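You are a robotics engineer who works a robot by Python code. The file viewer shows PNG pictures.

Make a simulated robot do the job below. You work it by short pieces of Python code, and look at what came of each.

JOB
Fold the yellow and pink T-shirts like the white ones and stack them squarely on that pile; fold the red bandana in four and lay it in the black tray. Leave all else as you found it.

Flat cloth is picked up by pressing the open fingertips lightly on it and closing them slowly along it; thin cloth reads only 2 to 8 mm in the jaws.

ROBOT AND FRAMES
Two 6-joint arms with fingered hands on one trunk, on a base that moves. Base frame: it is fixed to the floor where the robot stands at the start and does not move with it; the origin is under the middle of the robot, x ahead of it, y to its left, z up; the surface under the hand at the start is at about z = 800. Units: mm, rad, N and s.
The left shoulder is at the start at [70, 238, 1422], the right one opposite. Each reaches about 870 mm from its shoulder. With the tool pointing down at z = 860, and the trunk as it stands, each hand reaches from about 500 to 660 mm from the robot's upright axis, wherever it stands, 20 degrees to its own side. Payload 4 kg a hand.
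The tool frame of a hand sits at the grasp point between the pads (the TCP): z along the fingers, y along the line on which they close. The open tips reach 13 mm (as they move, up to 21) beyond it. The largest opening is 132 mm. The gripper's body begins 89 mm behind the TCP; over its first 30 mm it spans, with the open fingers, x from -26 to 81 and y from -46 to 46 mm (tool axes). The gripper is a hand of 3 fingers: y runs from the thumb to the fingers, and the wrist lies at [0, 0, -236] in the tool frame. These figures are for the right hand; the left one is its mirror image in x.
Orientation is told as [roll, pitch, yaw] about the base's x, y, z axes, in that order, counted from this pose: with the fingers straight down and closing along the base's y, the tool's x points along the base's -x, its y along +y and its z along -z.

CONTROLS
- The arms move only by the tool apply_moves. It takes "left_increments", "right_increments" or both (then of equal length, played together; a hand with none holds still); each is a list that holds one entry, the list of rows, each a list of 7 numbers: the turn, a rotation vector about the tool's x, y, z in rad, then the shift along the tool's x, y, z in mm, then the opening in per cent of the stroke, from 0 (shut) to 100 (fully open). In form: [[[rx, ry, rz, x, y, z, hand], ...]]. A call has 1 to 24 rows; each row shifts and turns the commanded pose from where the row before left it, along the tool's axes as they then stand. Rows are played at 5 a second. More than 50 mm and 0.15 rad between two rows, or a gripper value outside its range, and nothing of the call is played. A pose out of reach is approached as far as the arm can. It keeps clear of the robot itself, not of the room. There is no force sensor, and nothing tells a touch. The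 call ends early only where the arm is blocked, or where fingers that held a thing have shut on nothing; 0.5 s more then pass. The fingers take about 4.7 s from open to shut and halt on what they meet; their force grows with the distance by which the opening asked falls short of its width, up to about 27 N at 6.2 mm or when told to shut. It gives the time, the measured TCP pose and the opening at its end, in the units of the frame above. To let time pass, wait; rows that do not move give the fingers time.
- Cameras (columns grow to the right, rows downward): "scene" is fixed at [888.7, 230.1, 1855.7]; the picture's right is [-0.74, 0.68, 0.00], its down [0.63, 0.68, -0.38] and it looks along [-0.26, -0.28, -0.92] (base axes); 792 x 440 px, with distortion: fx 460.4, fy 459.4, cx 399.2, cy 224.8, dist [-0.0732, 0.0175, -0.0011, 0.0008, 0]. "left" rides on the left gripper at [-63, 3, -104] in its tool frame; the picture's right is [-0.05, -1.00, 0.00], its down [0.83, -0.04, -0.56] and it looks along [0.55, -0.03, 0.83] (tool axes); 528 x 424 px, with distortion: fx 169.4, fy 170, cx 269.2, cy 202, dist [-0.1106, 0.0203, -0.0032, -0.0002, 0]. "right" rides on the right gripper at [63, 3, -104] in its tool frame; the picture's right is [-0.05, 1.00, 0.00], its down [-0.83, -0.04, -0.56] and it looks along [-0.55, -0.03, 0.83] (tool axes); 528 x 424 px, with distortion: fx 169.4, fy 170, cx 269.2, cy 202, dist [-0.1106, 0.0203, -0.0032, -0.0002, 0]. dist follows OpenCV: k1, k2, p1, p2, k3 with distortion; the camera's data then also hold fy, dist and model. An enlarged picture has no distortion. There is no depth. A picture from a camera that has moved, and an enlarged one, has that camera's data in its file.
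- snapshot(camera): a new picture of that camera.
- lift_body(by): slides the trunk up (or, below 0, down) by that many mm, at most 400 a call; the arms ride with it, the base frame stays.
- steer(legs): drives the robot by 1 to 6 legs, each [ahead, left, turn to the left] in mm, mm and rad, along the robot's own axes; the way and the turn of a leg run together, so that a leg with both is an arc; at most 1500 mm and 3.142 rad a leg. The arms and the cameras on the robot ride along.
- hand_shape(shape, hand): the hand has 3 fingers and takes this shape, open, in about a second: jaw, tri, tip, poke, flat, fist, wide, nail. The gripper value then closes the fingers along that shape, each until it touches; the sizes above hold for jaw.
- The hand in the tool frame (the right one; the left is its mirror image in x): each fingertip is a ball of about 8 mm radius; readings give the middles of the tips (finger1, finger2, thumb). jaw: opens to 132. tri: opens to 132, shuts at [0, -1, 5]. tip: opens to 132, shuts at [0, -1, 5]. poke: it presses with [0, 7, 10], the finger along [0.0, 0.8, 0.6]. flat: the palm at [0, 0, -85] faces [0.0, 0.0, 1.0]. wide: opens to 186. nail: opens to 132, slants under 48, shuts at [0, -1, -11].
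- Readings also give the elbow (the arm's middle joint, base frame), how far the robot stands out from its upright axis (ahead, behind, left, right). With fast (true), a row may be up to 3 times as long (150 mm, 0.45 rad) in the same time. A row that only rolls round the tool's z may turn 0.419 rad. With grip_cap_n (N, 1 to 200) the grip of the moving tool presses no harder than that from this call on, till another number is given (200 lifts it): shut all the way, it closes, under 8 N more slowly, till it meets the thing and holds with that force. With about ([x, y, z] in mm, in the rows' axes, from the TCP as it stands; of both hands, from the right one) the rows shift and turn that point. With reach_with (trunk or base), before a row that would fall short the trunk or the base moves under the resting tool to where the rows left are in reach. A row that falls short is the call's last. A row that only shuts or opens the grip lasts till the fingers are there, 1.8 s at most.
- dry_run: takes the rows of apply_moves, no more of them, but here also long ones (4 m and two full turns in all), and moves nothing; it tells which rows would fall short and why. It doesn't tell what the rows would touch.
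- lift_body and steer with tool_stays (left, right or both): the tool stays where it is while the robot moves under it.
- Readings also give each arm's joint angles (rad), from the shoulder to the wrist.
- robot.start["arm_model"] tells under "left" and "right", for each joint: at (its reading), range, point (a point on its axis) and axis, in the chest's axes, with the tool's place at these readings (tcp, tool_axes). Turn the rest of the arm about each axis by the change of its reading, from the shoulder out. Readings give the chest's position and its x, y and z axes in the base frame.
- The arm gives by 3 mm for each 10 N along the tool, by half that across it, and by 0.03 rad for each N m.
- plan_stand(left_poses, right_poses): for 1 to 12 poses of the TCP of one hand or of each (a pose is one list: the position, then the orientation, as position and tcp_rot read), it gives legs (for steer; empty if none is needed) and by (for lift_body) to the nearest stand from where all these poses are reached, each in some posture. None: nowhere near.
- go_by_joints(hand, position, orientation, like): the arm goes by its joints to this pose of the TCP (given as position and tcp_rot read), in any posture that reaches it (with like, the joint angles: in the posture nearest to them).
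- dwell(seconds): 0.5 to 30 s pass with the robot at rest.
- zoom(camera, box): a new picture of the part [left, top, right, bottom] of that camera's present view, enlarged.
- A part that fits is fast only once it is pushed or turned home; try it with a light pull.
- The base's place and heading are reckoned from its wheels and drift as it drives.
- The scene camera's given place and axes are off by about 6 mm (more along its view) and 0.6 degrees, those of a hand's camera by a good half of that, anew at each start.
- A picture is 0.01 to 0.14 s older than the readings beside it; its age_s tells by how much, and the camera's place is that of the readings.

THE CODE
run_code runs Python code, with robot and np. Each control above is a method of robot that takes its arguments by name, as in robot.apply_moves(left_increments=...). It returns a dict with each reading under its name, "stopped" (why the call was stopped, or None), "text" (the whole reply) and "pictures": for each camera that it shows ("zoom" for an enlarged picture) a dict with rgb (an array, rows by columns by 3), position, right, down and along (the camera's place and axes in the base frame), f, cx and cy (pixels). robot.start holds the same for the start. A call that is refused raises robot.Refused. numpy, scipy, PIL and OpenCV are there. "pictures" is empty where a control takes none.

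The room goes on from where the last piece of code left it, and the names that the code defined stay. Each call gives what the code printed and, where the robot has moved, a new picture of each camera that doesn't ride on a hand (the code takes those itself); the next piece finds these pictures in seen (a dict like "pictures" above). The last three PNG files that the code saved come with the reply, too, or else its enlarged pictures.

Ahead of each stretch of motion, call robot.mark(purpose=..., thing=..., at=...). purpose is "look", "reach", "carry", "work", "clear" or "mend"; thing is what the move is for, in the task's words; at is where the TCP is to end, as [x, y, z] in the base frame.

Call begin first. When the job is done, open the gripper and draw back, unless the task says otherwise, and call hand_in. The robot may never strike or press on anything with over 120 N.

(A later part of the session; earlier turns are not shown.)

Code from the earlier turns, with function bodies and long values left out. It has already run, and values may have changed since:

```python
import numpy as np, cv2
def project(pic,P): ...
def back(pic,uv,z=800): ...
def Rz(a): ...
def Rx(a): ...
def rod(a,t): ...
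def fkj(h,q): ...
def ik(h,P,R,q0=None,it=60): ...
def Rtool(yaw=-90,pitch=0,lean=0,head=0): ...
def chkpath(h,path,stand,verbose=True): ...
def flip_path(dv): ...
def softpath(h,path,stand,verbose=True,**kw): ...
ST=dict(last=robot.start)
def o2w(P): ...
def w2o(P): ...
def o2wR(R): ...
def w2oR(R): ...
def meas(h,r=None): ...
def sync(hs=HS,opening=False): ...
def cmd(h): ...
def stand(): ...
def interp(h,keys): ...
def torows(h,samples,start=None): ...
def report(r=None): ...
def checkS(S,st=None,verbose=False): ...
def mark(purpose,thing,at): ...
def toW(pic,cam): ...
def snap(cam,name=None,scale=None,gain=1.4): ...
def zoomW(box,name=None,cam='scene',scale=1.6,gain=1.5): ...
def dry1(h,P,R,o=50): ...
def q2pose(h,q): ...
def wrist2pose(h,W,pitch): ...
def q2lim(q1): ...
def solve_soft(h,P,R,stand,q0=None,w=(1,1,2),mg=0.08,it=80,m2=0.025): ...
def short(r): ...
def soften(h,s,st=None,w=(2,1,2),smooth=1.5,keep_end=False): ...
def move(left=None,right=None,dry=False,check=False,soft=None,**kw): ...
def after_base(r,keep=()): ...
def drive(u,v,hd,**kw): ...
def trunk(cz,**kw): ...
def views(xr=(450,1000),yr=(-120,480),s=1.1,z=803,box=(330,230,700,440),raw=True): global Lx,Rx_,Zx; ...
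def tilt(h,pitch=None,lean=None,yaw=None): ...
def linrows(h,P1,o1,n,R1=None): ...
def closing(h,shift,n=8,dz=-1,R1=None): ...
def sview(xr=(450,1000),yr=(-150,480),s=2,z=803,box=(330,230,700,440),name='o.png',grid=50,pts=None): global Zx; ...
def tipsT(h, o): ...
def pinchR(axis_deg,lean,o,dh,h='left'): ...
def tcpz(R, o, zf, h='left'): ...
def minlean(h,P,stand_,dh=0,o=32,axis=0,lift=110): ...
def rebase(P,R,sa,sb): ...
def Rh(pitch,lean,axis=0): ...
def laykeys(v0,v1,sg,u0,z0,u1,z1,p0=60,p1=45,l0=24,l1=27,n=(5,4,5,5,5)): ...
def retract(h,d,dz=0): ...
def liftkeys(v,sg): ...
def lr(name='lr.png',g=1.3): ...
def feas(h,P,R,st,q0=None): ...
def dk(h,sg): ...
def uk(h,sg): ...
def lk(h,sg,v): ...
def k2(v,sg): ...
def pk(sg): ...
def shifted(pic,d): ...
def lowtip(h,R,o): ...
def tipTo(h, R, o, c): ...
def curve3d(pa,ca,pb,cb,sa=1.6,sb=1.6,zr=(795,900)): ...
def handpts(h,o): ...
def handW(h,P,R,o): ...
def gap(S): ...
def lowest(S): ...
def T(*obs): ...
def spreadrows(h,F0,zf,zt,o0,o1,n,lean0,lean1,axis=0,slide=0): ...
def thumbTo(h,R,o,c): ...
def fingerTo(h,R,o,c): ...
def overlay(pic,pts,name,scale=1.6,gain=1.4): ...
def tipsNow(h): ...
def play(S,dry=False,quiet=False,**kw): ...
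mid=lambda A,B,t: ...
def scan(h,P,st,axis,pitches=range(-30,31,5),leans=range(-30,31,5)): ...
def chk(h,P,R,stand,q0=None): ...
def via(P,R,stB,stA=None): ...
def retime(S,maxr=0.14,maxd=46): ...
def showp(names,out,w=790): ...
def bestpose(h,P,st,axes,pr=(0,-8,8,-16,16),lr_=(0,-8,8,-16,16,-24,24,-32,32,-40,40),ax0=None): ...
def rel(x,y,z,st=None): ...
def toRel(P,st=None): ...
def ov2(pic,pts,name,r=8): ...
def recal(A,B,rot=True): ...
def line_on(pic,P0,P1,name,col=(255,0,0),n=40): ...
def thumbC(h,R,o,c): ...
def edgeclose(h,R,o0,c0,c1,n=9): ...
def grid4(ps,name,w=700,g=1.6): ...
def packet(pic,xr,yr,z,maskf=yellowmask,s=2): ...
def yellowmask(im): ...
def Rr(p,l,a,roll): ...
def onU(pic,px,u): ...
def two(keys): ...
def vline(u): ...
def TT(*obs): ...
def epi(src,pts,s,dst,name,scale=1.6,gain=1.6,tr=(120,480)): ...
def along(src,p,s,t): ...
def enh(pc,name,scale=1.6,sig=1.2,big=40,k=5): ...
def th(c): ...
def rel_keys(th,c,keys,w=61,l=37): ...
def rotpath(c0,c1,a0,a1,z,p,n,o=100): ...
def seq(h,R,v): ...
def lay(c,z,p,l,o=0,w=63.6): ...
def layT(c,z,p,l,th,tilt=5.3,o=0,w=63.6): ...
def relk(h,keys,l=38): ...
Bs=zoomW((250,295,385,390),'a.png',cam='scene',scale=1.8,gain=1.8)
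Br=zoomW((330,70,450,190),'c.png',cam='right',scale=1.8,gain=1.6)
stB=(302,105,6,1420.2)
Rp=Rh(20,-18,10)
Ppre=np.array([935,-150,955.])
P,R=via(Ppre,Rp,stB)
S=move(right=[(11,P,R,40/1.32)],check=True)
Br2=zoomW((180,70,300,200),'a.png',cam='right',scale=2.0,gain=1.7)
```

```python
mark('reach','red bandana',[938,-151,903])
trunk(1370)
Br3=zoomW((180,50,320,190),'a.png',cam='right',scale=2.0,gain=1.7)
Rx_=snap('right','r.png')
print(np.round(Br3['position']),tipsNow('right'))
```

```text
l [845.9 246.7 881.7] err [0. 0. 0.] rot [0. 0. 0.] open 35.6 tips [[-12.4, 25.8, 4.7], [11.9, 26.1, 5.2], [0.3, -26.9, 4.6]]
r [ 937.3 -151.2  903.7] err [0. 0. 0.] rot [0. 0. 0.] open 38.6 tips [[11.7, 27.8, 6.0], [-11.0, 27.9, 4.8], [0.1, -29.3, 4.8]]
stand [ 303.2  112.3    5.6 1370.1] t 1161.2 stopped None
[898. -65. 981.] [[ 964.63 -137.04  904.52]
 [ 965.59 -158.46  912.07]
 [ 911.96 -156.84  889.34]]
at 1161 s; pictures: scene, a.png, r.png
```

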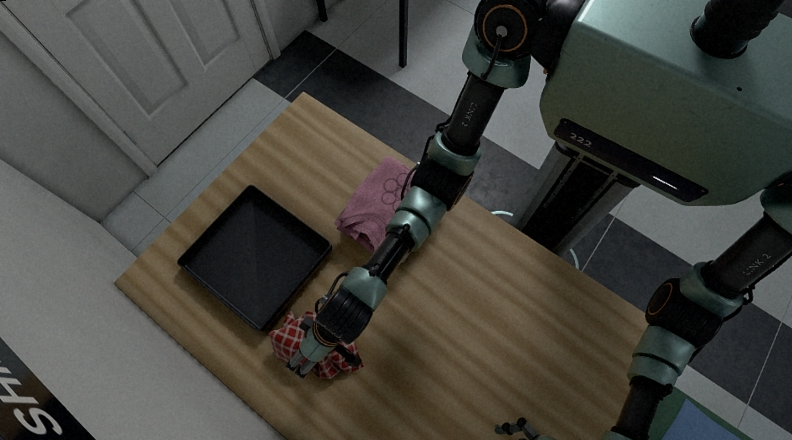

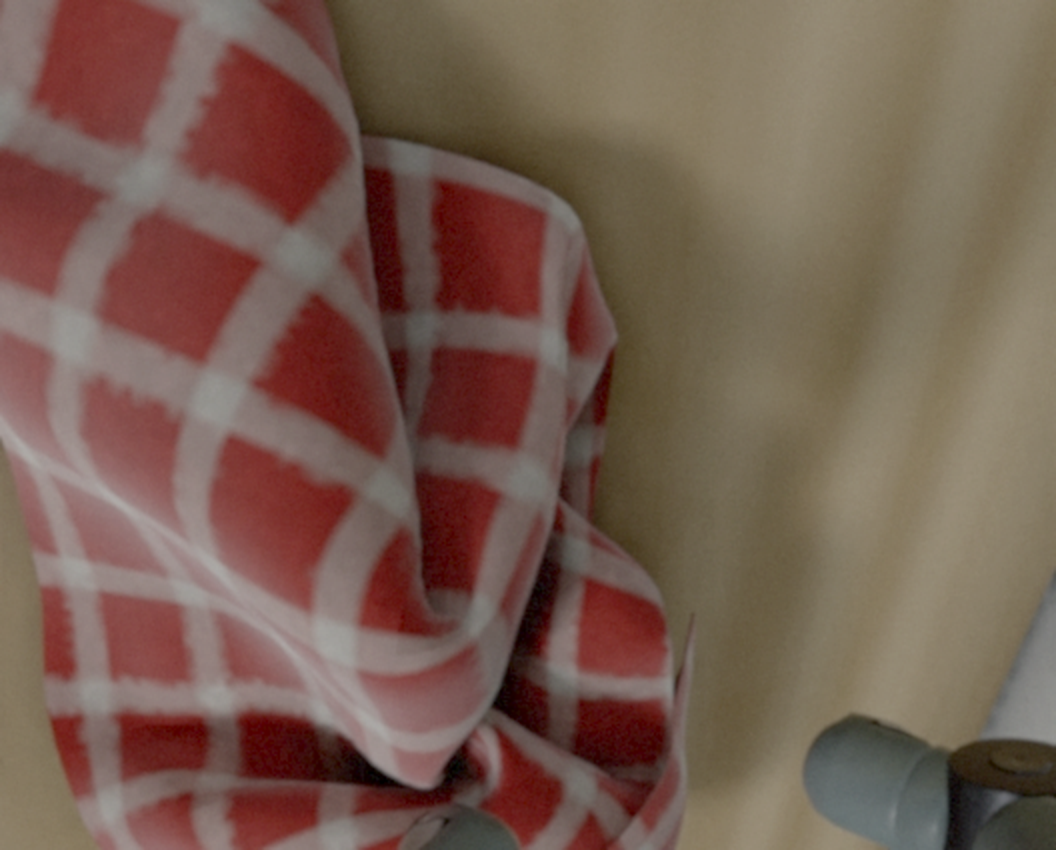

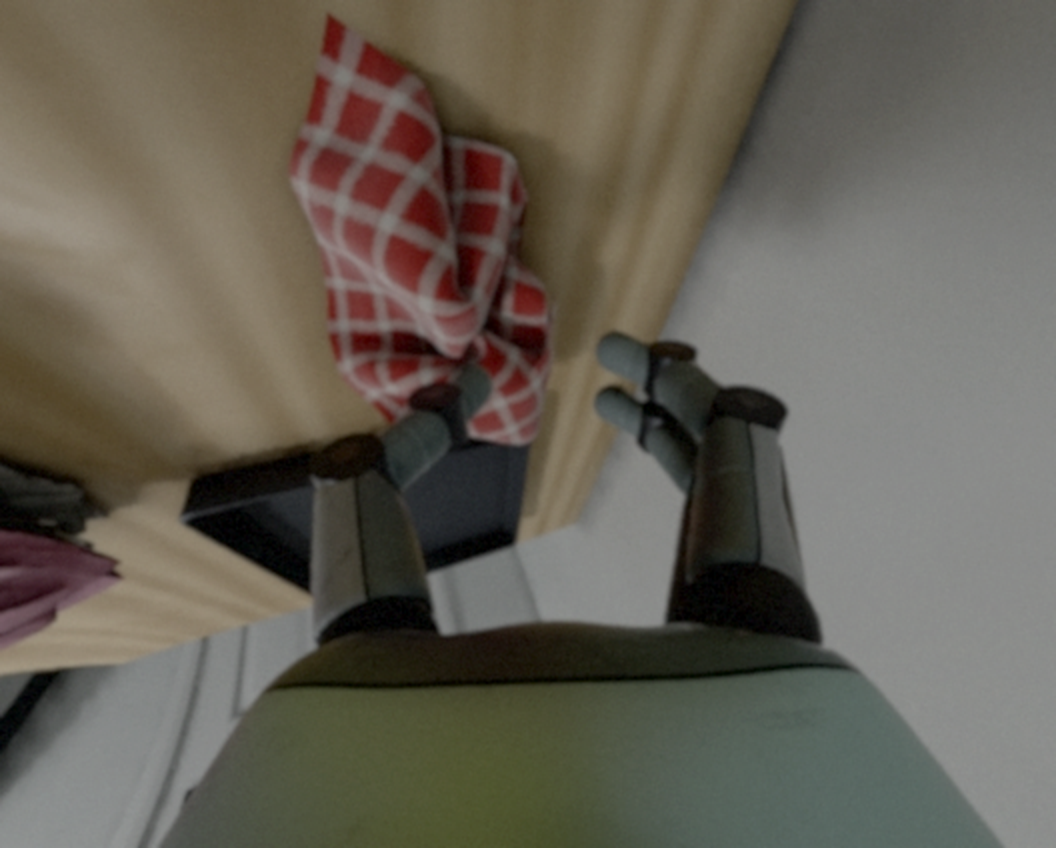

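```python
for nm,a,b in [('B',(689,412),(694,610)),('inner1',(555,465),(560,680)),('inner2',(645,385),(657,595)),('inner3',(563,343),(573,552)),('roof',(570,567),(578,785)),('ridge',(330,400),(335,640)),('ridge2',(500,255),(522,480)),('tip',(432,558),(428,788)),('far',(602,140),(617,338)),('in4',(662,478),(672,688)),('low',(570,245),(585,445))]:
    print(nm,end=' '); TT((Br2,a,2.0),(Br3,b,2.0))
TT((Bs,(553,610),1.8),(Br3,(694,610),2.0))
```

```text
B [ 984. -167.  817.] [[-0.2, 0.2], [0.2, -0.2]]
inner1 [ 948. -167.  836.] [[-0.8, 0.5], [0.9, -0.5]]
inner2 [ 968. -155.  831.] [[-0.3, 0.3], [0.4, -0.3]]
inner3 [ 953. -149.  823.] [[-0.1, 0.1], [0.1, -0.1]]
roof [ 947. -182.  851.] [[-0.2, 0.1], [0.2, -0.1]]
ridge [ 906. -145.  850.] [[-0.2, 0.0], [0.2, -0.0]]
ridge2 [ 938. -127.  842.] [[0.1, -0.1], [-0.1, 0.1]]
tip [ 919. -176.  851.] [[-2.2, 0.5], [2.3, -0.6]]
far [ 967. -120.  801.] [[0.1, -0.2], [-0.1, 0.2]]
in4 [ 970. -170.  839.] [[-0.3, 0.2], [0.3, -0.2]]
low [ 959. -135.  811.] [[0.8, -1.0], [-0.9, 1.0]]
[ 977. -164.  827.] [[0.8, 5.7], [-4.2, 5.3]]
at 1161 s; pictures: none, as the robot has not moved
```

```python
st=stand()
for p in (0,5,10,15):
  for l in (-30,-38):
    R=Rh(p,l,5)
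    print(p,l,[feas('right',thumbC('right',R,44,c),R,st) for c in [(968,-150,850),(969,-168,828),(969,-186,830)]],feas('right',thumbC('right',R,0,(972,-186,830)),R,st))
R=Rh(10,-36,5)
W=handW('right',thumbC('right',R,44,(969,-168,828)),R,44)
print(np.round(np.c_[W[0],W[1]]))
```

```text
0 -30 [np.False_, np.False_, np.False_] False
0 -38 [np.False_, np.False_, np.False_] False
5 -30 [np.False_, np.False_, np.False_] False
5 -38 [np.False_, np.False_, np.False_] False
10 -30 [np.False_, np.False_, np.False_] True
10 -38 [np.False_, np.False_, np.False_] False
15 -30 [np.True_, np.False_, np.True_] True
15 -38 [np.False_, np.False_, np.False_] False
[[1029. -154.  831.    8.]
 [1033. -143.  845.    9.]
 [1037. -134.  859.   11.]
 [1041. -121.  877.   12.]
 [1028. -110.  893.   12.]
 [1015.  -99.  907.   12.]
 [1029. -173.  844.    8.]
 [1032. -163.  859.    9.]
 [1036. -153.  873.   11.]
 [1040. -141.  891.   12.]
 [1027. -129.  906.   12.]
 [1014. -119.  921.   12.]
 [ 970. -169.  827.    8.]
 [ 959. -160.  839.    9.]
 [ 949. -151.  851.   11.]
 [ 938. -140.  865.   12.]
 [ 943. -127.  884.   12.]
 [ 948. -115.  902.   12.]
 [ 956. -106.  923.   26.]
 [ 977. -104.  927.   26.]
 [ 999. -102.  931.   26.]
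 [ 956.  -98.  917.   26.]
 [ 978.  -96.  921.   26.]
 [ 999.  -94.  925.   26.]
 [ 972.  -83.  948.   42.]
 [ 966.  -66.  972.   42.]
 [ 960.  -49.  996.   42.]
 [ 953.  -28. 1024.   62.]
 [ 983.  -48.  883.   18.]
 [ 981.  -65.  902.   12.]]
at 1161 s; pictures: none, as the robot has not moved
```

```python
for st in [(303.2,112.3,5.6,1324),(303.2,112.3,5.6,1345),(322,112.3,5.6,1370)]:
  print(st)
  for p in (5,10,15,20):
    for l in (-30,-38):
        R=Rh(p,l,5)
        print(p,l,[round(chk('right',thumbC('right',R,44,c),R,st)[0][3],2) for c in [(968,-150,850),(969,-168,828),(969,-186,830)]],[round(chk('right',thumbC('right',R,44,c),R,st)[2][1],2) for c in [(968,-150,850),(969,-186,830)]])
```

```text
(303.2, 112.3, 5.6, 1324)
5 -30 [np.float64(0.19), np.float64(-0.18), np.float64(0.37)] [np.float64(0.27), np.float64(0.31)]
5 -38 [np.float64(-0.07), np.float64(-0.12), np.float64(-0.11)] [np.float64(0.24), np.float64(0.3)]
10 -30 [np.float64(0.64), np.float64(0.5), np.float64(0.55)] [np.float64(0.22), np.float64(0.29)]
10 -38 [np.float64(0.38), np.float64(0.27), np.float64(0.14)] [np.float64(0.2), np.float64(0.27)]
15 -30 [np.float64(0.83), np.float64(0.73), np.float64(0.76)] [np.float64(0.19), np.float64(0.25)]
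15 -38 [np.float64(0.66), np.float64(0.53), np.float64(0.59)] [np.float64(0.16), np.float64(0.22)]
20 -30 [np.float64(0.96), np.float64(0.88), np.float64(0.91)] [np.float64(0.16), np.float64(0.23)]
20 -38 [np.float64(0.81), np.float64(0.72), np.float64(0.76)] [np.float64(0.13), np.float64(0.19)]
(303.2, 112.3, 5.6, 1345)
5 -30 [np.float64(0.55), np.float64(-0.2), np.float64(-0.09)] [np.float64(0.23), np.float64(0.34)]
5 -38 [np.float64(-0.11), np.float64(-0.16), np.float64(-0.16)] [np.float64(0.24), np.float64(0.3)]
10 -30 [np.float64(0.49), np.float64(0.25), np.float64(0.29)] [np.float64(0.24), np.float64(0.31)]
10 -38 [np.float64(0.17), np.float64(-0.01), np.float64(-0.01)] [np.float64(0.22), np.float64(0.28)]
15 -30 [np.float64(0.72), np.float64(0.6), np.float64(0.64)] [np.float64(0.2), np.float64(0.26)]
15 -38 [np.float64(0.5), np.float64(0.15), np.float64(0.35)] [np.float64(0.18), np.float64(0.25)]
20 -30 [np.float64(0.87), np.float64(0.78), np.float64(0.81)] [np.float64(0.16), np.float64(0.23)]
20 -38 [np.float64(0.7), np.float64(0.57), np.float64(0.62)] [np.float64(0.14), np.float64(0.21)]
(322, 112.3, 5.6, 1370)
5 -30 [np.float64(0.16), np.float64(-0.15), np.float64(-0.03)] [np.float64(0.26), np.float64(0.32)]
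5 -38 [np.float64(-0.06), np.float64(-0.11), np.float64(-0.11)] [np.float64(0.23), np.float64(0.28)]
10 -30 [np.float64(0.57), np.float64(0.34), np.float64(0.43)] [np.float64(0.21), np.float64(0.28)]
10 -38 [np.float64(0.3), np.float64(0.03), np.float64(-0.18)] [np.float64(0.2), np.float64(0.29)]
15 -30 [np.float64(0.77), np.float64(0.64), np.float64(0.68)] [np.float64(0.17), np.float64(0.24)]
15 -38 [np.float64(0.56), np.float64(0.31), np.float64(0.43)] [np.float64(0.15), np.float64(0.22)]
20 -30 [np.float64(0.9), np.float64(0.8), np.float64(0.83)] [np.float64(0.14), np.float64(0.21)]
20 -38 [np.float64(0.73), np.float64(0.6), np.float64(0.65)] [np.float64(0.12), np.float64(0.18)]
at 1161 s; pictures: none, as the robot has not moved
```

```python
RB=Rh(15,-34,5)
P=thumbC('right',RB,36,(970,-144,890))
mark('reach','red bandana',thumbC('right',RB,36,(970,-144,844)))
move(right=[(5,P,RB,36/1.32)])
trunk(1324.5)
Br4=zoomW((170,90,330,230),'a.png',cam='right',scale=2.0,gain=1.7)
Bs2=zoomW((250,295,385,390),'b.png',cam='scene',scale=1.6,gain=1.8)
print(np.round(Br4['position']),tipsNow('right'))
```

```text
right rows 5 max step 15.4 0.087 max dq 0.19 margin (np.float64(0.15), 2, [0.56, -0.05, 0.0, 1.06, -0.55, -1.36, 0.12])
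l [845.9 246.8 881.1] err [ 0.   0.1 -0.6] rot [ 0.  0. -0.] open 35.6 tips [[-12.4, 25.8, 4.7], [11.9, 26.1, 5.2], [0.3, -26.9, 4.6]]
r [ 995.4 -139.   898.4] err [ 0.6  0.9 -1.4] rot [ 0.    0.01 -0.  ] open 35.1 tips [[12.6, 25.8, 6.1], [-11.8, 26.0, 5.1], [-0.3, -26.0, 3.8]]
stand [ 303.2  112.3    5.6 1370.1] t 1162.9 stopped None
l [845.9 247.  836.1] err [0. 0. 0.] rot [0. 0. 0.] open 35.6 tips [[-12.4, 25.8, 4.7], [11.9, 26.1, 5.2], [0.3, -26.9, 4.6]]
r [ 994.8 -139.1  853.1] err [0. 0. 0.] rot [0. 0. 0.] open 35.1 tips [[12.6, 25.8, 6.1], [-11.8, 26.0, 5.1], [-0.3, -26.0, 3.8]]
stand [ 303.2  112.3    5.6 1324.6] t 1164.1 stopped None
[975. -30. 904.] [[1022.13 -129.67  847.98]
 [1020.37 -149.6   861.98]
 [ 970.73 -143.59  843.59]]
at 1164 s; pictures: scene, a.png, b.png
```

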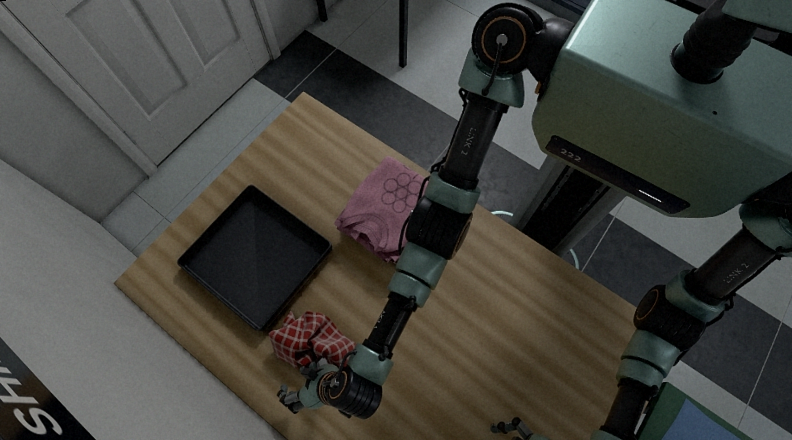

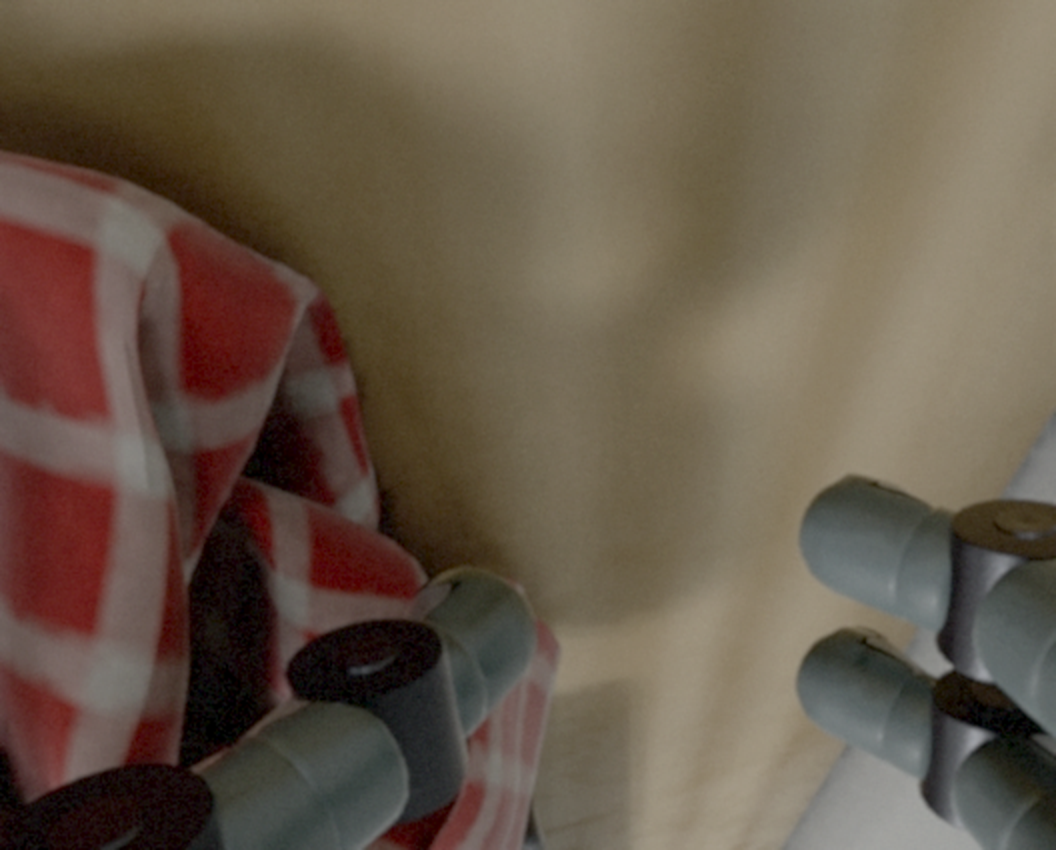

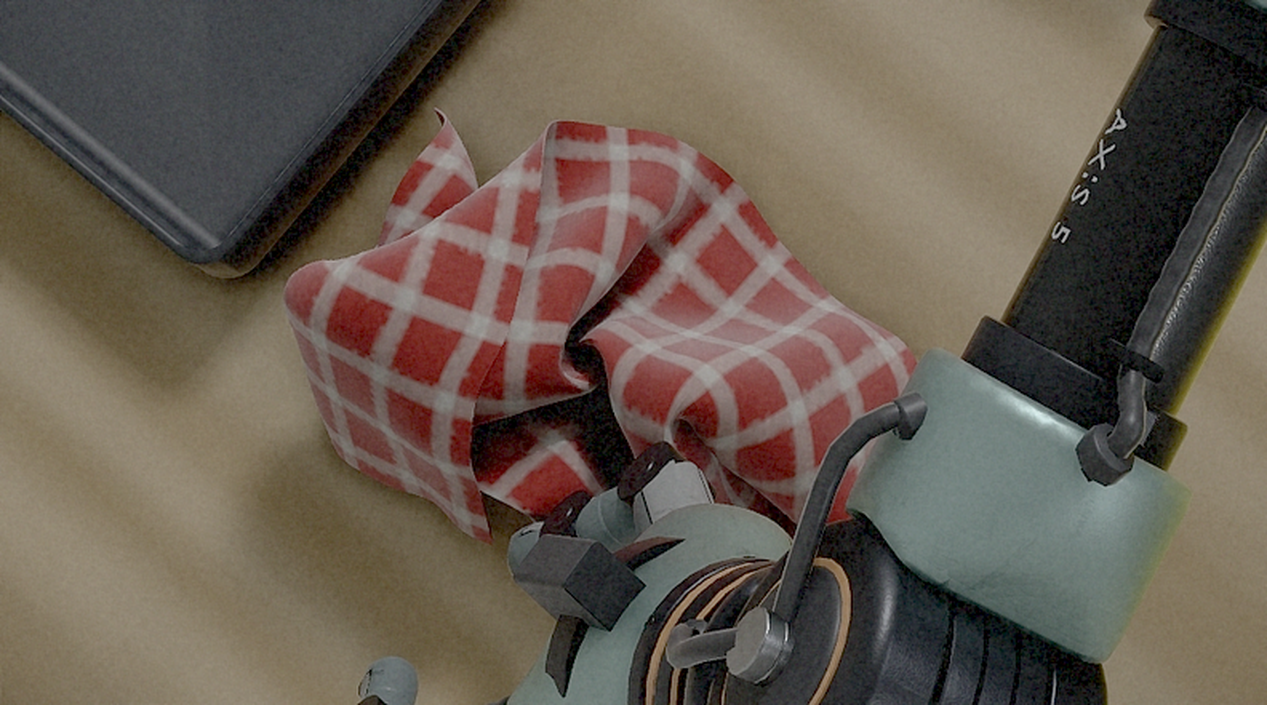

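```python
for q in [(984,-167,817),(977,-164,827),(968,-155,831),(953,-149,823),(967,-120,801),(948,-167,836),tipsNow('right')[2]]:
    print(np.round(q),np.round(project(Br4,np.array(q,float))*2))
TT((Br3,(617,338),2),(Br4,(312,287),2))
TT((Br3,(573,552),2),(Br4,(285,515),2))
TT((Br3,(657,595),2),(Br4,(440,615),2))
TT((Br3,(694,610),2),(Br4,(520,588),2))
TT((Bs2,(328,445),1.6),(Br4,(560,650),2))
TT((Bs2,(445,387),1.6),(Br4,(485,765),2),(Br2,(633,642),2))
overlay(Bs2,list(tipsNow('right'))+[(984,-167,817)],'b.png')
```

```text
[ 984 -167  817] [519. 540.]
[ 977 -164  827] [489. 592.]
[ 968 -155  831] [428. 599.]
[ 953 -149  823] [304. 555.]
[ 967 -120  801] [324. 261.]
[ 948 -167  836] [318. 695.]
[ 971. -144.  844.] [452. 634.]
[ 965. -118.  807.] [[0.1, 0.1], [-0.2, -0.1]]
[ 953. -150.  817.] [[-5.1, -4.5], [8.0, 4.9]]
[ 968. -154.  833.] [[3.1, 2.0], [-4.4, -2.3]]
[ 980. -162.  827.] [[3.9, 2.3], [-5.3, -2.7]]
[ 988. -229.  809.] [[-3.4, 4.2], [-5.2, 1.2]]
[ 961. -205.  842.] [[-18.7, 16.3], [-19.4, 10.3], [-7.8, -6.5]]
at 1164 s; pictures: b.png
```

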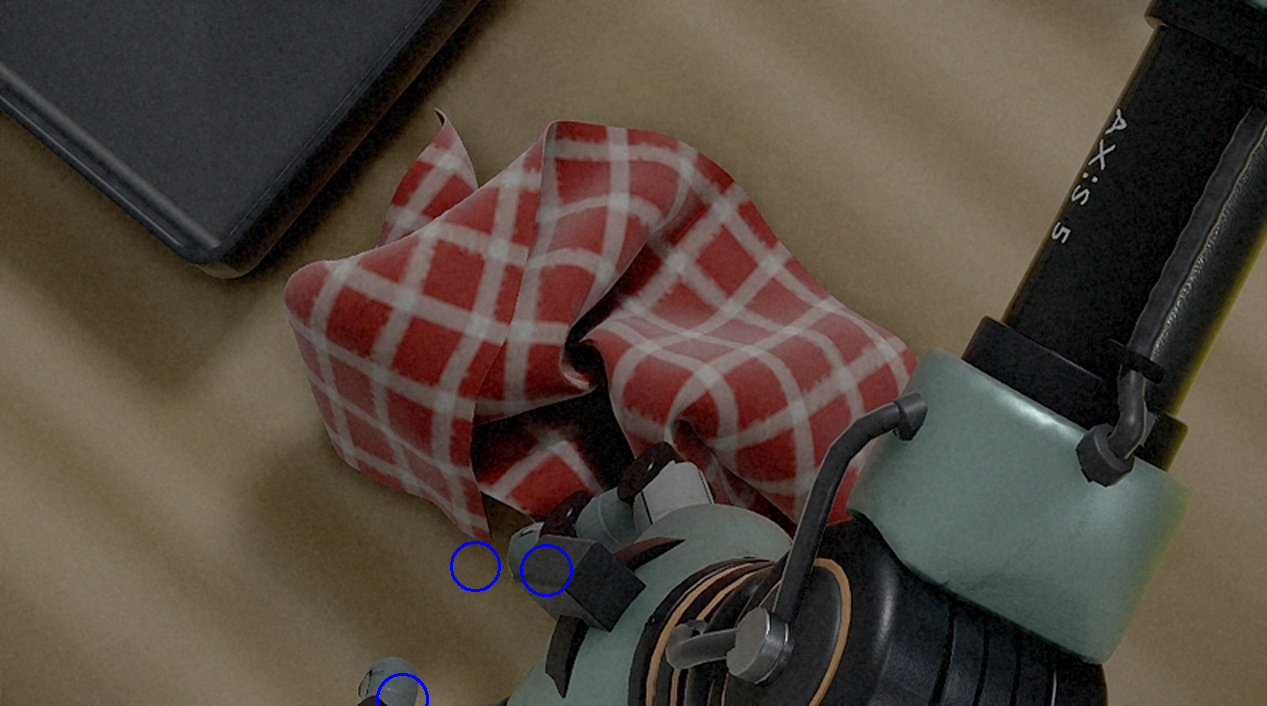

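```python
k=[(2,thumbC('right',RB,36,(974,-149,830)),RB,None),(3,thumbC('right',RB,36,(971,-168,827)),RB,None)]
mark('reach','red bandana',k[-1][1])
move(right=k)
Br4=zoomW((170,110,330,250),'a.png',cam='right',scale=2.0,gain=1.7)
Bs2=zoomW((250,295,385,390),'b.png',cam='scene',scale=1.6,gain=1.8)
print(tipsNow('right'))
```

```text
right rows 5 max step 8.1 0.003 max dq 0.05 margin (np.float64(0.18), 0, [0.76, -0.08, 0.0, 0.65, -0.71, -1.28, 0.31])
l [846.2 247.1 835.6] err [ 0.3  0.1 -0.5] rot [0. 0. 0.] open 35.6 tips [[-12.4, 25.8, 4.7], [11.9, 26.1, 5.2], [0.3, -26.9, 4.6]]
r [ 996. -164.  837.] err [ 0.3 -0.2  0.2] rot [-0. -0.  0.] open 35.1 tips [[12.6, 25.8, 6.1], [-11.8, 26.0, 5.1], [-0.3, -26.0, 3.8]]
stand [ 303.2  112.3    5.6 1324.6] t 1166.0 stopped None
[[1023.37 -154.5   831.98]
 [1021.57 -174.35  846.08]
 [ 972.02 -168.53  827.38]]
at 1166 s; pictures: scene, a.png, b.png
```

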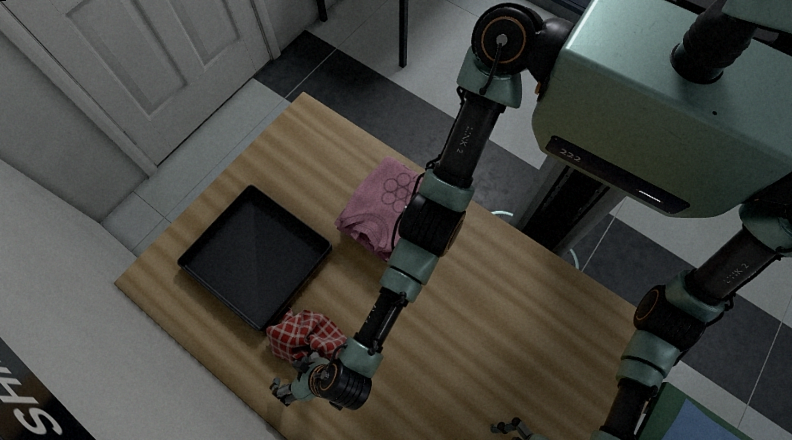

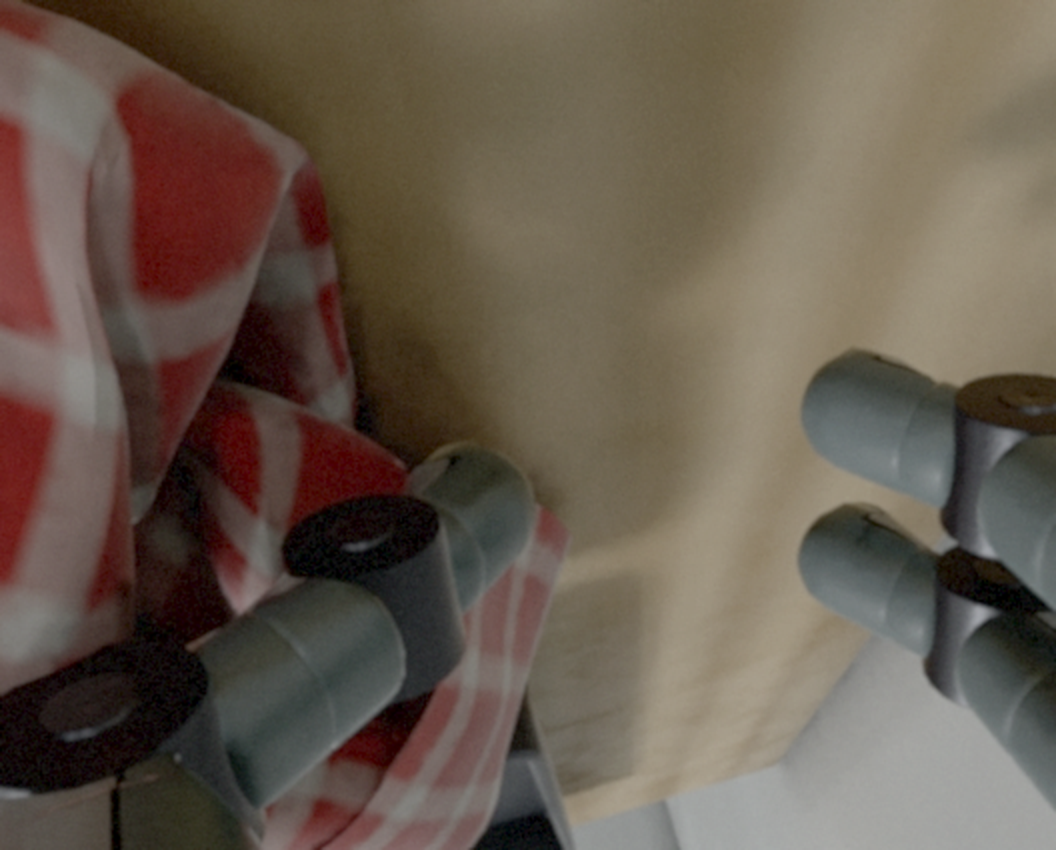

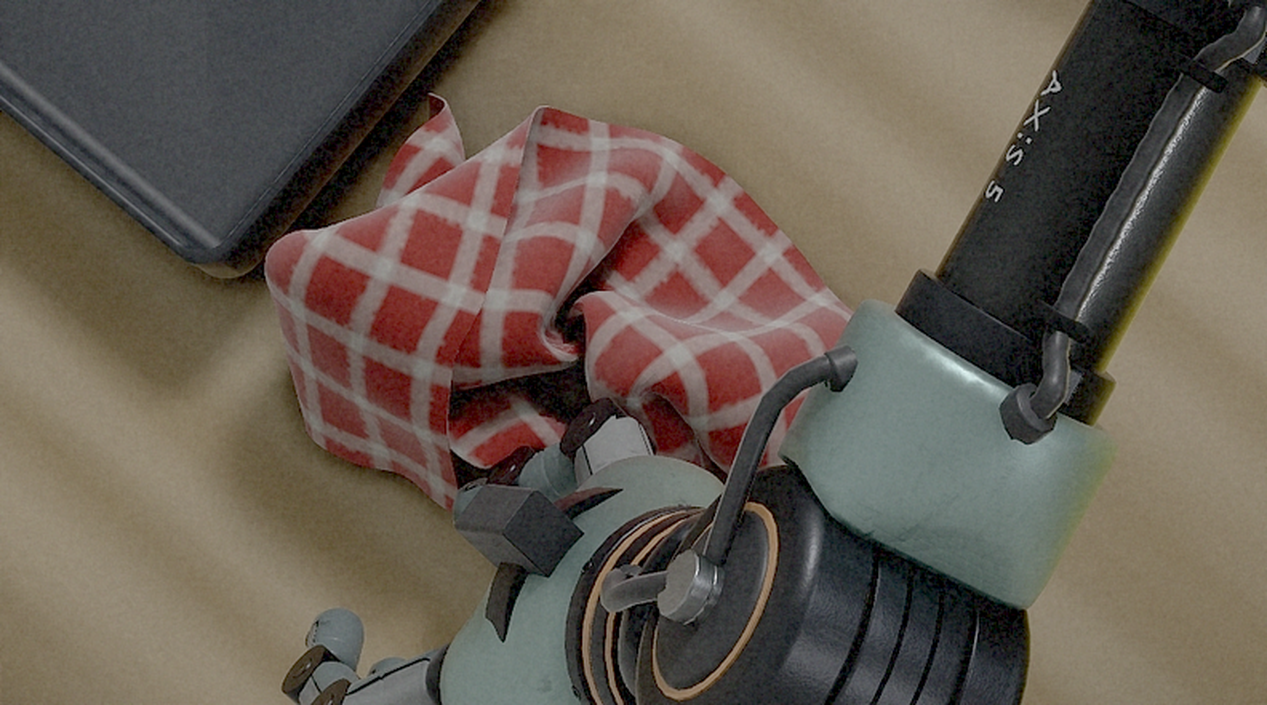

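```python
a=zoomW((215,170,275,230),'a.png',cam='right',scale=1.6,gain=1.9)
b=zoomW((275,340,325,378),'b.png',cam='scene',scale=1.4,gain=1.9)
for o in (0,36,60,80,100):
    print(o,np.round(handpts('right',o)[12:18,:3]).tolist())
print([k for k in ST['last'].keys()])
```

```text
0 [[0.0, -8.0, 5.0], [0.0, -19.0, -12.0], [0.0, -30.0, -28.0], [0.0, -38.0, -48.0], [0.0, -36.0, -70.0], [0.0, -34.0, -90.0]]
36 [[0.0, -26.0, 5.0], [0.0, -34.0, -12.0], [0.0, -42.0, -28.0], [0.0, -50.0, -48.0], [0.0, -42.0, -70.0], [0.0, -34.0, -90.0]]
60 [[0.0, -38.0, 5.0], [0.0, -44.0, -12.0], [0.0, -50.0, -28.0], [0.0, -58.0, -48.0], [0.0, -46.0, -70.0], [0.0, -34.0, -90.0]]
80 [[0.0, -48.0, 5.0], [0.0, -52.0, -12.0], [0.0, -56.0, -28.0], [0.0, -64.0, -48.0], [0.0, -49.0, -70.0], [0.0, -34.0, -90.0]]
100 [[0.0, -58.0, 5.0], [0.0, -61.0, -12.0], [0.0, -63.0, -28.0], [0.0, -71.0, -48.0], [0.0, -52.0, -70.0], [0.0, -34.0, -90.0]]
['stopped', 'text', 'time', 'left_position', 'left_tcp_rot', 'left_opening', 'left_shape', 'left_fingertips', 'left_joint angles', 'left_elbow', 'right_position', 'right_tcp_rot', 'right_opening', 'right_shape', 'right_fingertips', 'right_joint angles', 'right_elbow', "right joints allow a turn about the tool's z of", 'trunk travel left (down, up)', 'robot x, y, heading', 'stands out', 'chest position', 'chest axes', 'pictures']
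at 1166 s; pictures: a.png, b.png
```

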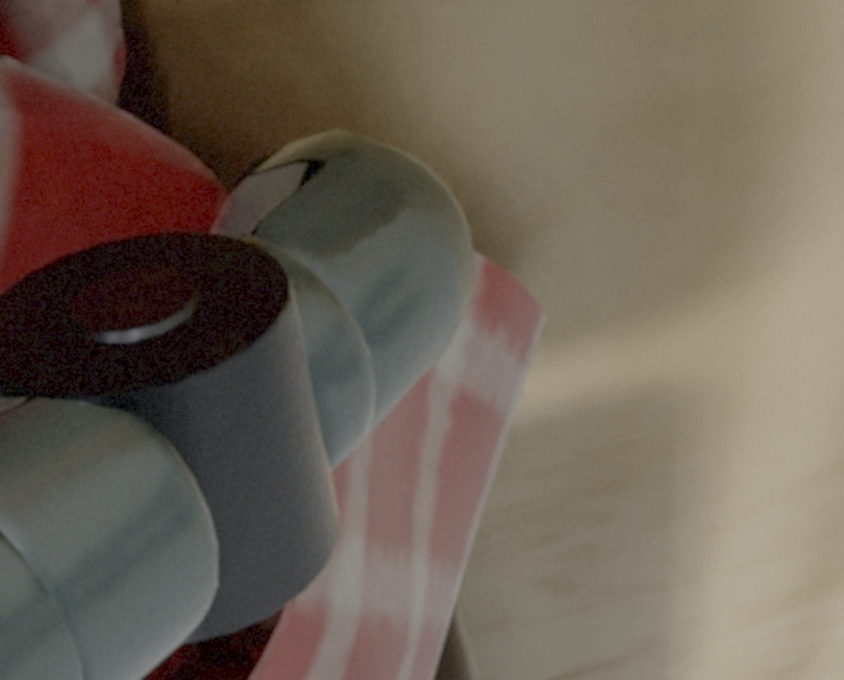

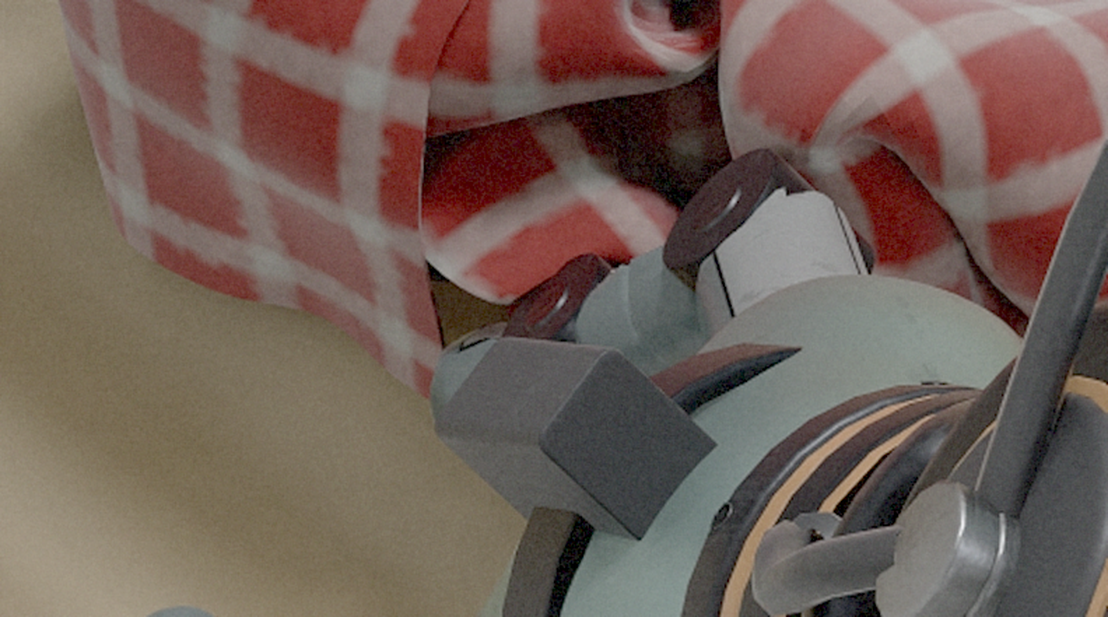

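```python
st=stand()
for st in (stand(),(323,112.3,5.6,1324.5)):
  for o in (36,56,70,84):
    for p in (8,12,15):
        R=Rh(p,-32,5); P=thumbC('right',R,o,(970,-192,824))
        q,e,mg=chk('right',P,R,st); W=handW('right',P,R,o)
        print(round(st[0]),o,p,round(q[3],2),round(e,1),'joint',np.round(W[0][13]),'knuckle',np.round(W[0][15]),'umax',round((W[0][:,0]+W[1]).max()))
```

```text
303 36 8 0.33 0.0 joint [ 960. -185.  836.] knuckle [ 939. -167.  864.] umax 1049
303 36 12 0.61 0.0 joint [ 959. -185.  835.] knuckle [ 936. -168.  862.] umax 1046
303 36 15 0.72 0.0 joint [ 959. -185.  835.] knuckle [ 934. -168.  860.] umax 1043
303 56 8 -0.14 6.3 joint [ 962. -184.  836.] knuckle [ 942. -167.  865.] umax 1065
303 56 12 0.47 0.0 joint [ 961. -184.  836.] knuckle [ 939. -167.  863.] umax 1062
303 56 15 0.63 0.0 joint [ 960. -185.  835.] knuckle [ 937. -167.  861.] umax 1059
303 70 8 -0.02 14.6 joint [ 963. -184.  836.] knuckle [ 944. -167.  865.] umax 1077
303 70 12 0.29 0.0 joint [ 962. -184.  836.] knuckle [ 942. -167.  863.] umax 1073
303 70 15 0.55 0.0 joint [ 962. -184.  836.] knuckle [ 940. -167.  862.] umax 1070
303 84 8 -0.18 17.7 joint [ 964. -184.  837.] knuckle [ 947. -167.  865.] umax 1088
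303 84 12 0.3 4.2 joint [ 963. -184.  836.] knuckle [ 944. -167.  864.] umax 1084
303 84 15 0.44 0.0 joint [ 963. -184.  836.] knuckle [ 942. -167.  862.] umax 1081
323 36 8 0.68 0.0 joint [ 960. -185.  836.] knuckle [ 939. -167.  864.] umax 1049
323 36 12 0.81 0.0 joint [ 959. -185.  835.] knuckle [ 936. -168.  862.] umax 1046
323 36 15 0.9 0.0 joint [ 959. -185.  835.] knuckle [ 934. -168.  860.] umax 1043
323 56 8 0.56 0.0 joint [ 962. -184.  836.] knuckle [ 942. -167.  865.] umax 1065
323 56 12 0.73 0.0 joint [ 961. -184.  836.] knuckle [ 939. -167.  863.] umax 1062
323 56 15 0.83 0.0 joint [ 960. -185.  835.] knuckle [ 937. -167.  861.] umax 1059
323 70 8 0.44 0.0 joint [ 963. -184.  836.] knuckle [ 944. -167.  865.] umax 1077
323 70 12 0.67 0.0 joint [ 962. -184.  836.] knuckle [ 942. -167.  863.] umax 1073
323 70 15 0.78 0.0 joint [ 962. -184.  836.] knuckle [ 940. -167.  862.] umax 1070
323 84 8 0.19 0.4 joint [ 964. -184.  837.] knuckle [ 947. -167.  865.] umax 1088
323 84 12 0.59 0.0 joint [ 963. -184.  836.] knuckle [ 944. -167.  864.] umax 1084
323 84 15 0.72 0.0 joint [ 963. -184.  836.] knuckle [ 942. -167.  862.] umax 1081
at 1166 s; pictures: none, as the robot has not moved
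```

```python
R2=Rh(15,-34,5)@Rz(np.radians(15))
print(np.round(R2[:,1],2),np.round(RB[:,1],2))
k=[(2,thumbC('right',R2,44,(967,-167,827)),R2,44/1.32),(4,thumbC('right',R2,56,(969,-190,825)),R2,56/1.32)]
S=move(right=k,check=True); print(lowest(S))
mark('reach','red bandana',k[-1][1])
play(S)
Br4=zoomW((170,110,330,250),'a.png',cam='right',scale=2.0,gain=1.7)
Bs2=zoomW((250,295,385,390),'b.png',cam='scene',scale=1.6,gain=1.8)
print(tipsNow('right'))
```

```text
[ 0.91 -0.14  0.39] [0.96 0.08 0.26]
right rows 6 max step 7.8 0.144 max dq 0.1 margin (np.float64(0.21), 0, [0.73, -0.04, 0.0, 0.69, -0.67, -1.26, 0.42])
{'right': [818, 818, 818, 817, 817, 816]}
l [846.3 247.  835.5] err [ 0.4  0.  -0.6] rot [ 0.  0. -0.] open 35.6 tips [[-12.4, 25.8, 4.7], [11.9, 26.1, 5.2], [0.3, -26.9, 4.6]]
r [1002.7 -193.4  842.8] err [ 1.2 -0.3  0.6] rot [-0. -0.  0.] open 55.4 tips [[12.4, 36.3, 5.9], [-12.3, 36.4, 5.3], [0.2, -36.5, 3.7]]
stand [ 303.2  112.3    5.6 1324.6] t 1167.7 stopped None
[[1041.23 -191.1   846.63]
 [1033.31 -211.31  858.45]
 [ 970.49 -190.36  825.46]]
at 1168 s; pictures: scene, a.png, b.png
```

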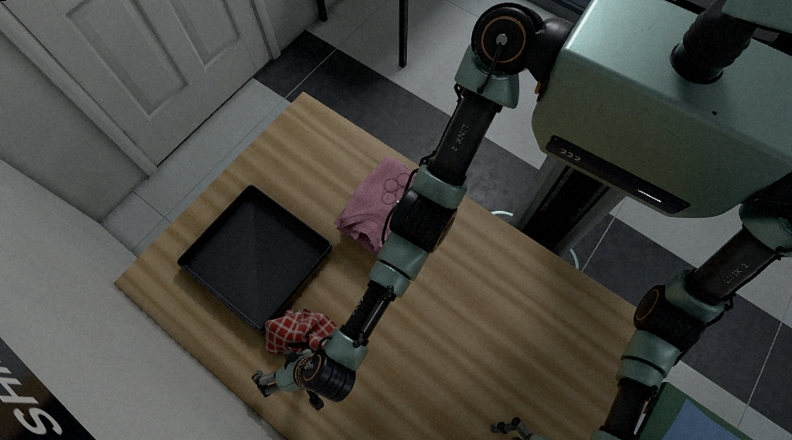

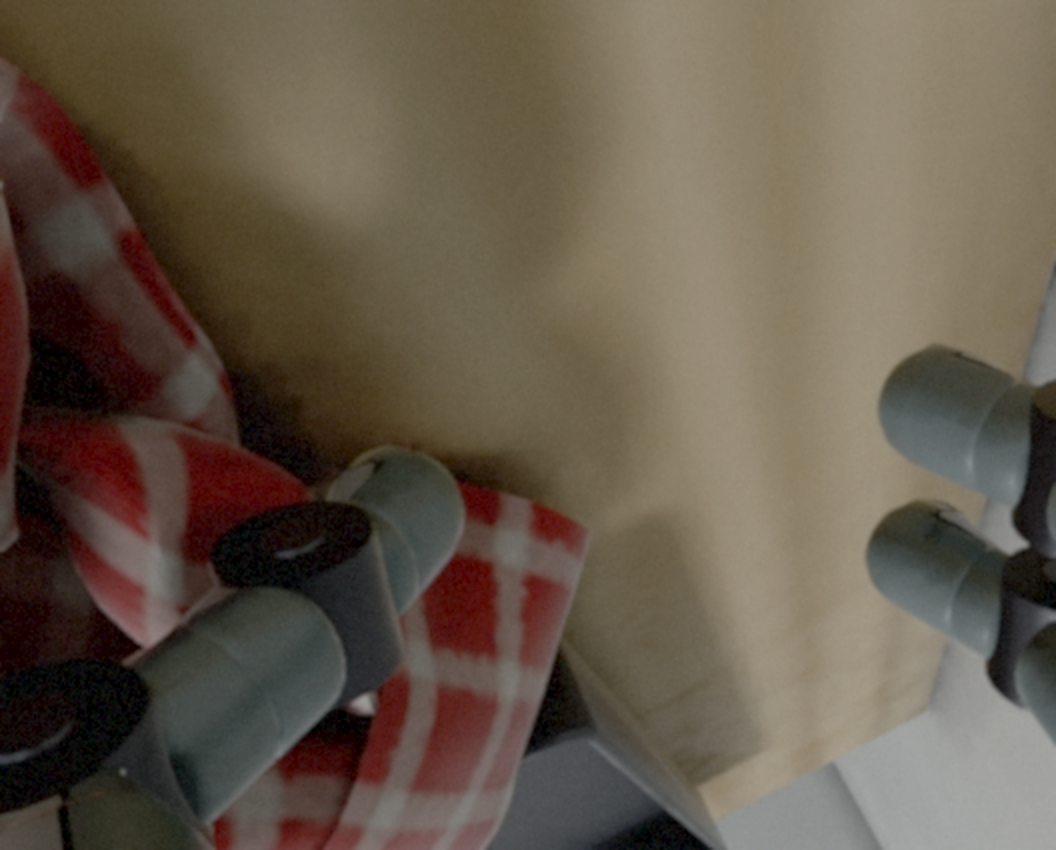

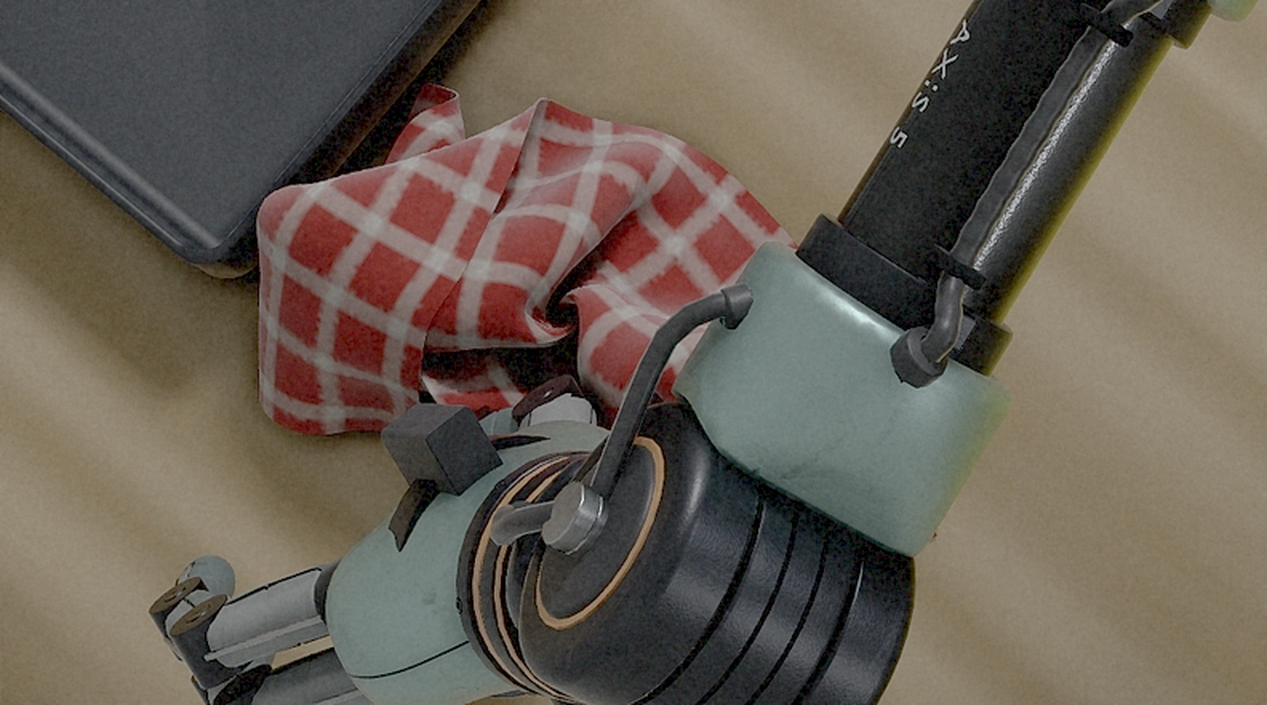

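```python
for st in [(303.2,112.3,5.6,1324.5),(328,60,8,1324.5),(328,0,0,1324.5),(328,-40,0,1324.5),(328,40,14,1324.5),(328,0,14,1324.5),(328,-60,14,1324.5)]:
    o=[]
    for ax in (0,-20):
      for l in (-14,-7,0,7,14):
        R,p=pinchR(ax,l,26,-0.7,'right'); P=thumbTo('right',R,26,(978,-212,800.6))
        q,e,mg=chk('right',P,R,st)
        if e<1 and q[3]>0.3 and mg[1]>0.015: o.append((ax,l,round(p),round(q[3],2)))
    print(st,o)
R3=Rh(15,-25,0)
k=[(4,thumbC('right',R3,36,(976,-165,850)),R3,36/1.32)]
mark('mend','red bandana',k[-1][1])
move(right=k)
Br4=zoomW((150,110,330,260),'a.png',cam='right',scale=2.0,gain=1.7)
Bs2=zoomW((250,295,385,390),'b.png',cam='scene',scale=1.6,gain=1.8)
```

```text
(303.2, 112.3, 5.6, 1324.5) []
(328, 60, 8, 1324.5) [(0, -14, 5, np.float64(0.69)), (0, -7, 3, np.float64(0.63)), (0, 0, 1, np.float64(0.49)), (0, 7, 3, np.float64(0.56)), (0, 14, 5, np.float64(0.56)), (-20, -14, 5, np.float64(0.36)), (-20, -7, 3, np.float64(0.48)), (-20, 0, 1, np.float64(0.5)), (-20, 7, 3, np.float64(0.69)), (-20, 14, 5, np.float64(0.8))]
(328, 0, 0, 1324.5) [(-20, 14, 5, np.float64(0.51))]
(328, -40, 0, 1324.5) [(-20, 14, 5, np.float64(0.52))]
(328, 40, 14, 1324.5) [(0, -14, 5, np.float64(0.9)), (0, -7, 3, np.float64(0.86)), (0, 0, 1, np.float64(0.79)), (0, 7, 3, np.float64(0.83)), (0, 14, 5, np.float64(0.83)), (-20, -14, 5, np.float64(0.72)), (-20, -7, 3, np.float64(0.78)), (-20, 0, 1, np.float64(0.79)), (-20, 7, 3, np.float64(0.91)), (-20, 14, 5, np.float64(0.99))]
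(328, 0, 14, 1324.5) [(0, -14, 5, np.float64(0.88)), (0, -7, 3, np.float64(0.86)), (0, 0, 1, np.float64(0.8)), (0, 7, 3, np.float64(0.86)), (0, 14, 5, np.float64(0.88)), (-20, -14, 5, np.float64(0.69)), (-20, -7, 3, np.float64(0.78)), (-20, 0, 1, np.float64(0.81)), (-20, 7, 3, np.float64(0.94)), (-20, 14, 5, np.float64(1.03))]
(328, -60, 14, 1324.5) [(0, -14, 5, np.float64(0.79)), (0, -7, 3, np.float64(0.8)), (0, 0, 1, np.float64(0.77)), (0, 7, 3, np.float64(0.86)), (0, 14, 5, np.float64(0.9)), (-20, -14, 5, np.float64(0.58)), (-20, -7, 3, np.float64(0.71)), (-20, 0, 1, np.float64(0.78)), (-20, 7, 3, np.float64(0.94)), (-20, 14, 5, np.float64(1.05))]
right rows 4 max step 10.9 0.074 max dq 0.09 margin (np.float64(0.26), 3, [0.74, 0.0, 0.0, 0.79, -0.47, -1.34, 0.22])
l [846.3 247.1 835.5] err [ 0.4  0.1 -0.6] rot [ 0.  0. -0.] open 35.6 tips [[-12.4, 25.8, 4.7], [11.9, 26.1, 5.2], [0.3, -26.9, 4.6]]
r [1001.6 -164.3  861.2] err [ 0.7 -0.8  1.1] rot [-0.   -0.01  0.  ] open 35.4 tips [[12.2, 26.4, 7.0], [-12.0, 25.9, 5.1], [-0.5, -26.5, 3.6]]
stand [ 303.2  112.3    5.6 1324.5] t 1168.9 stopped None
at 1169 s; pictures: scene, a.png, b.png
```

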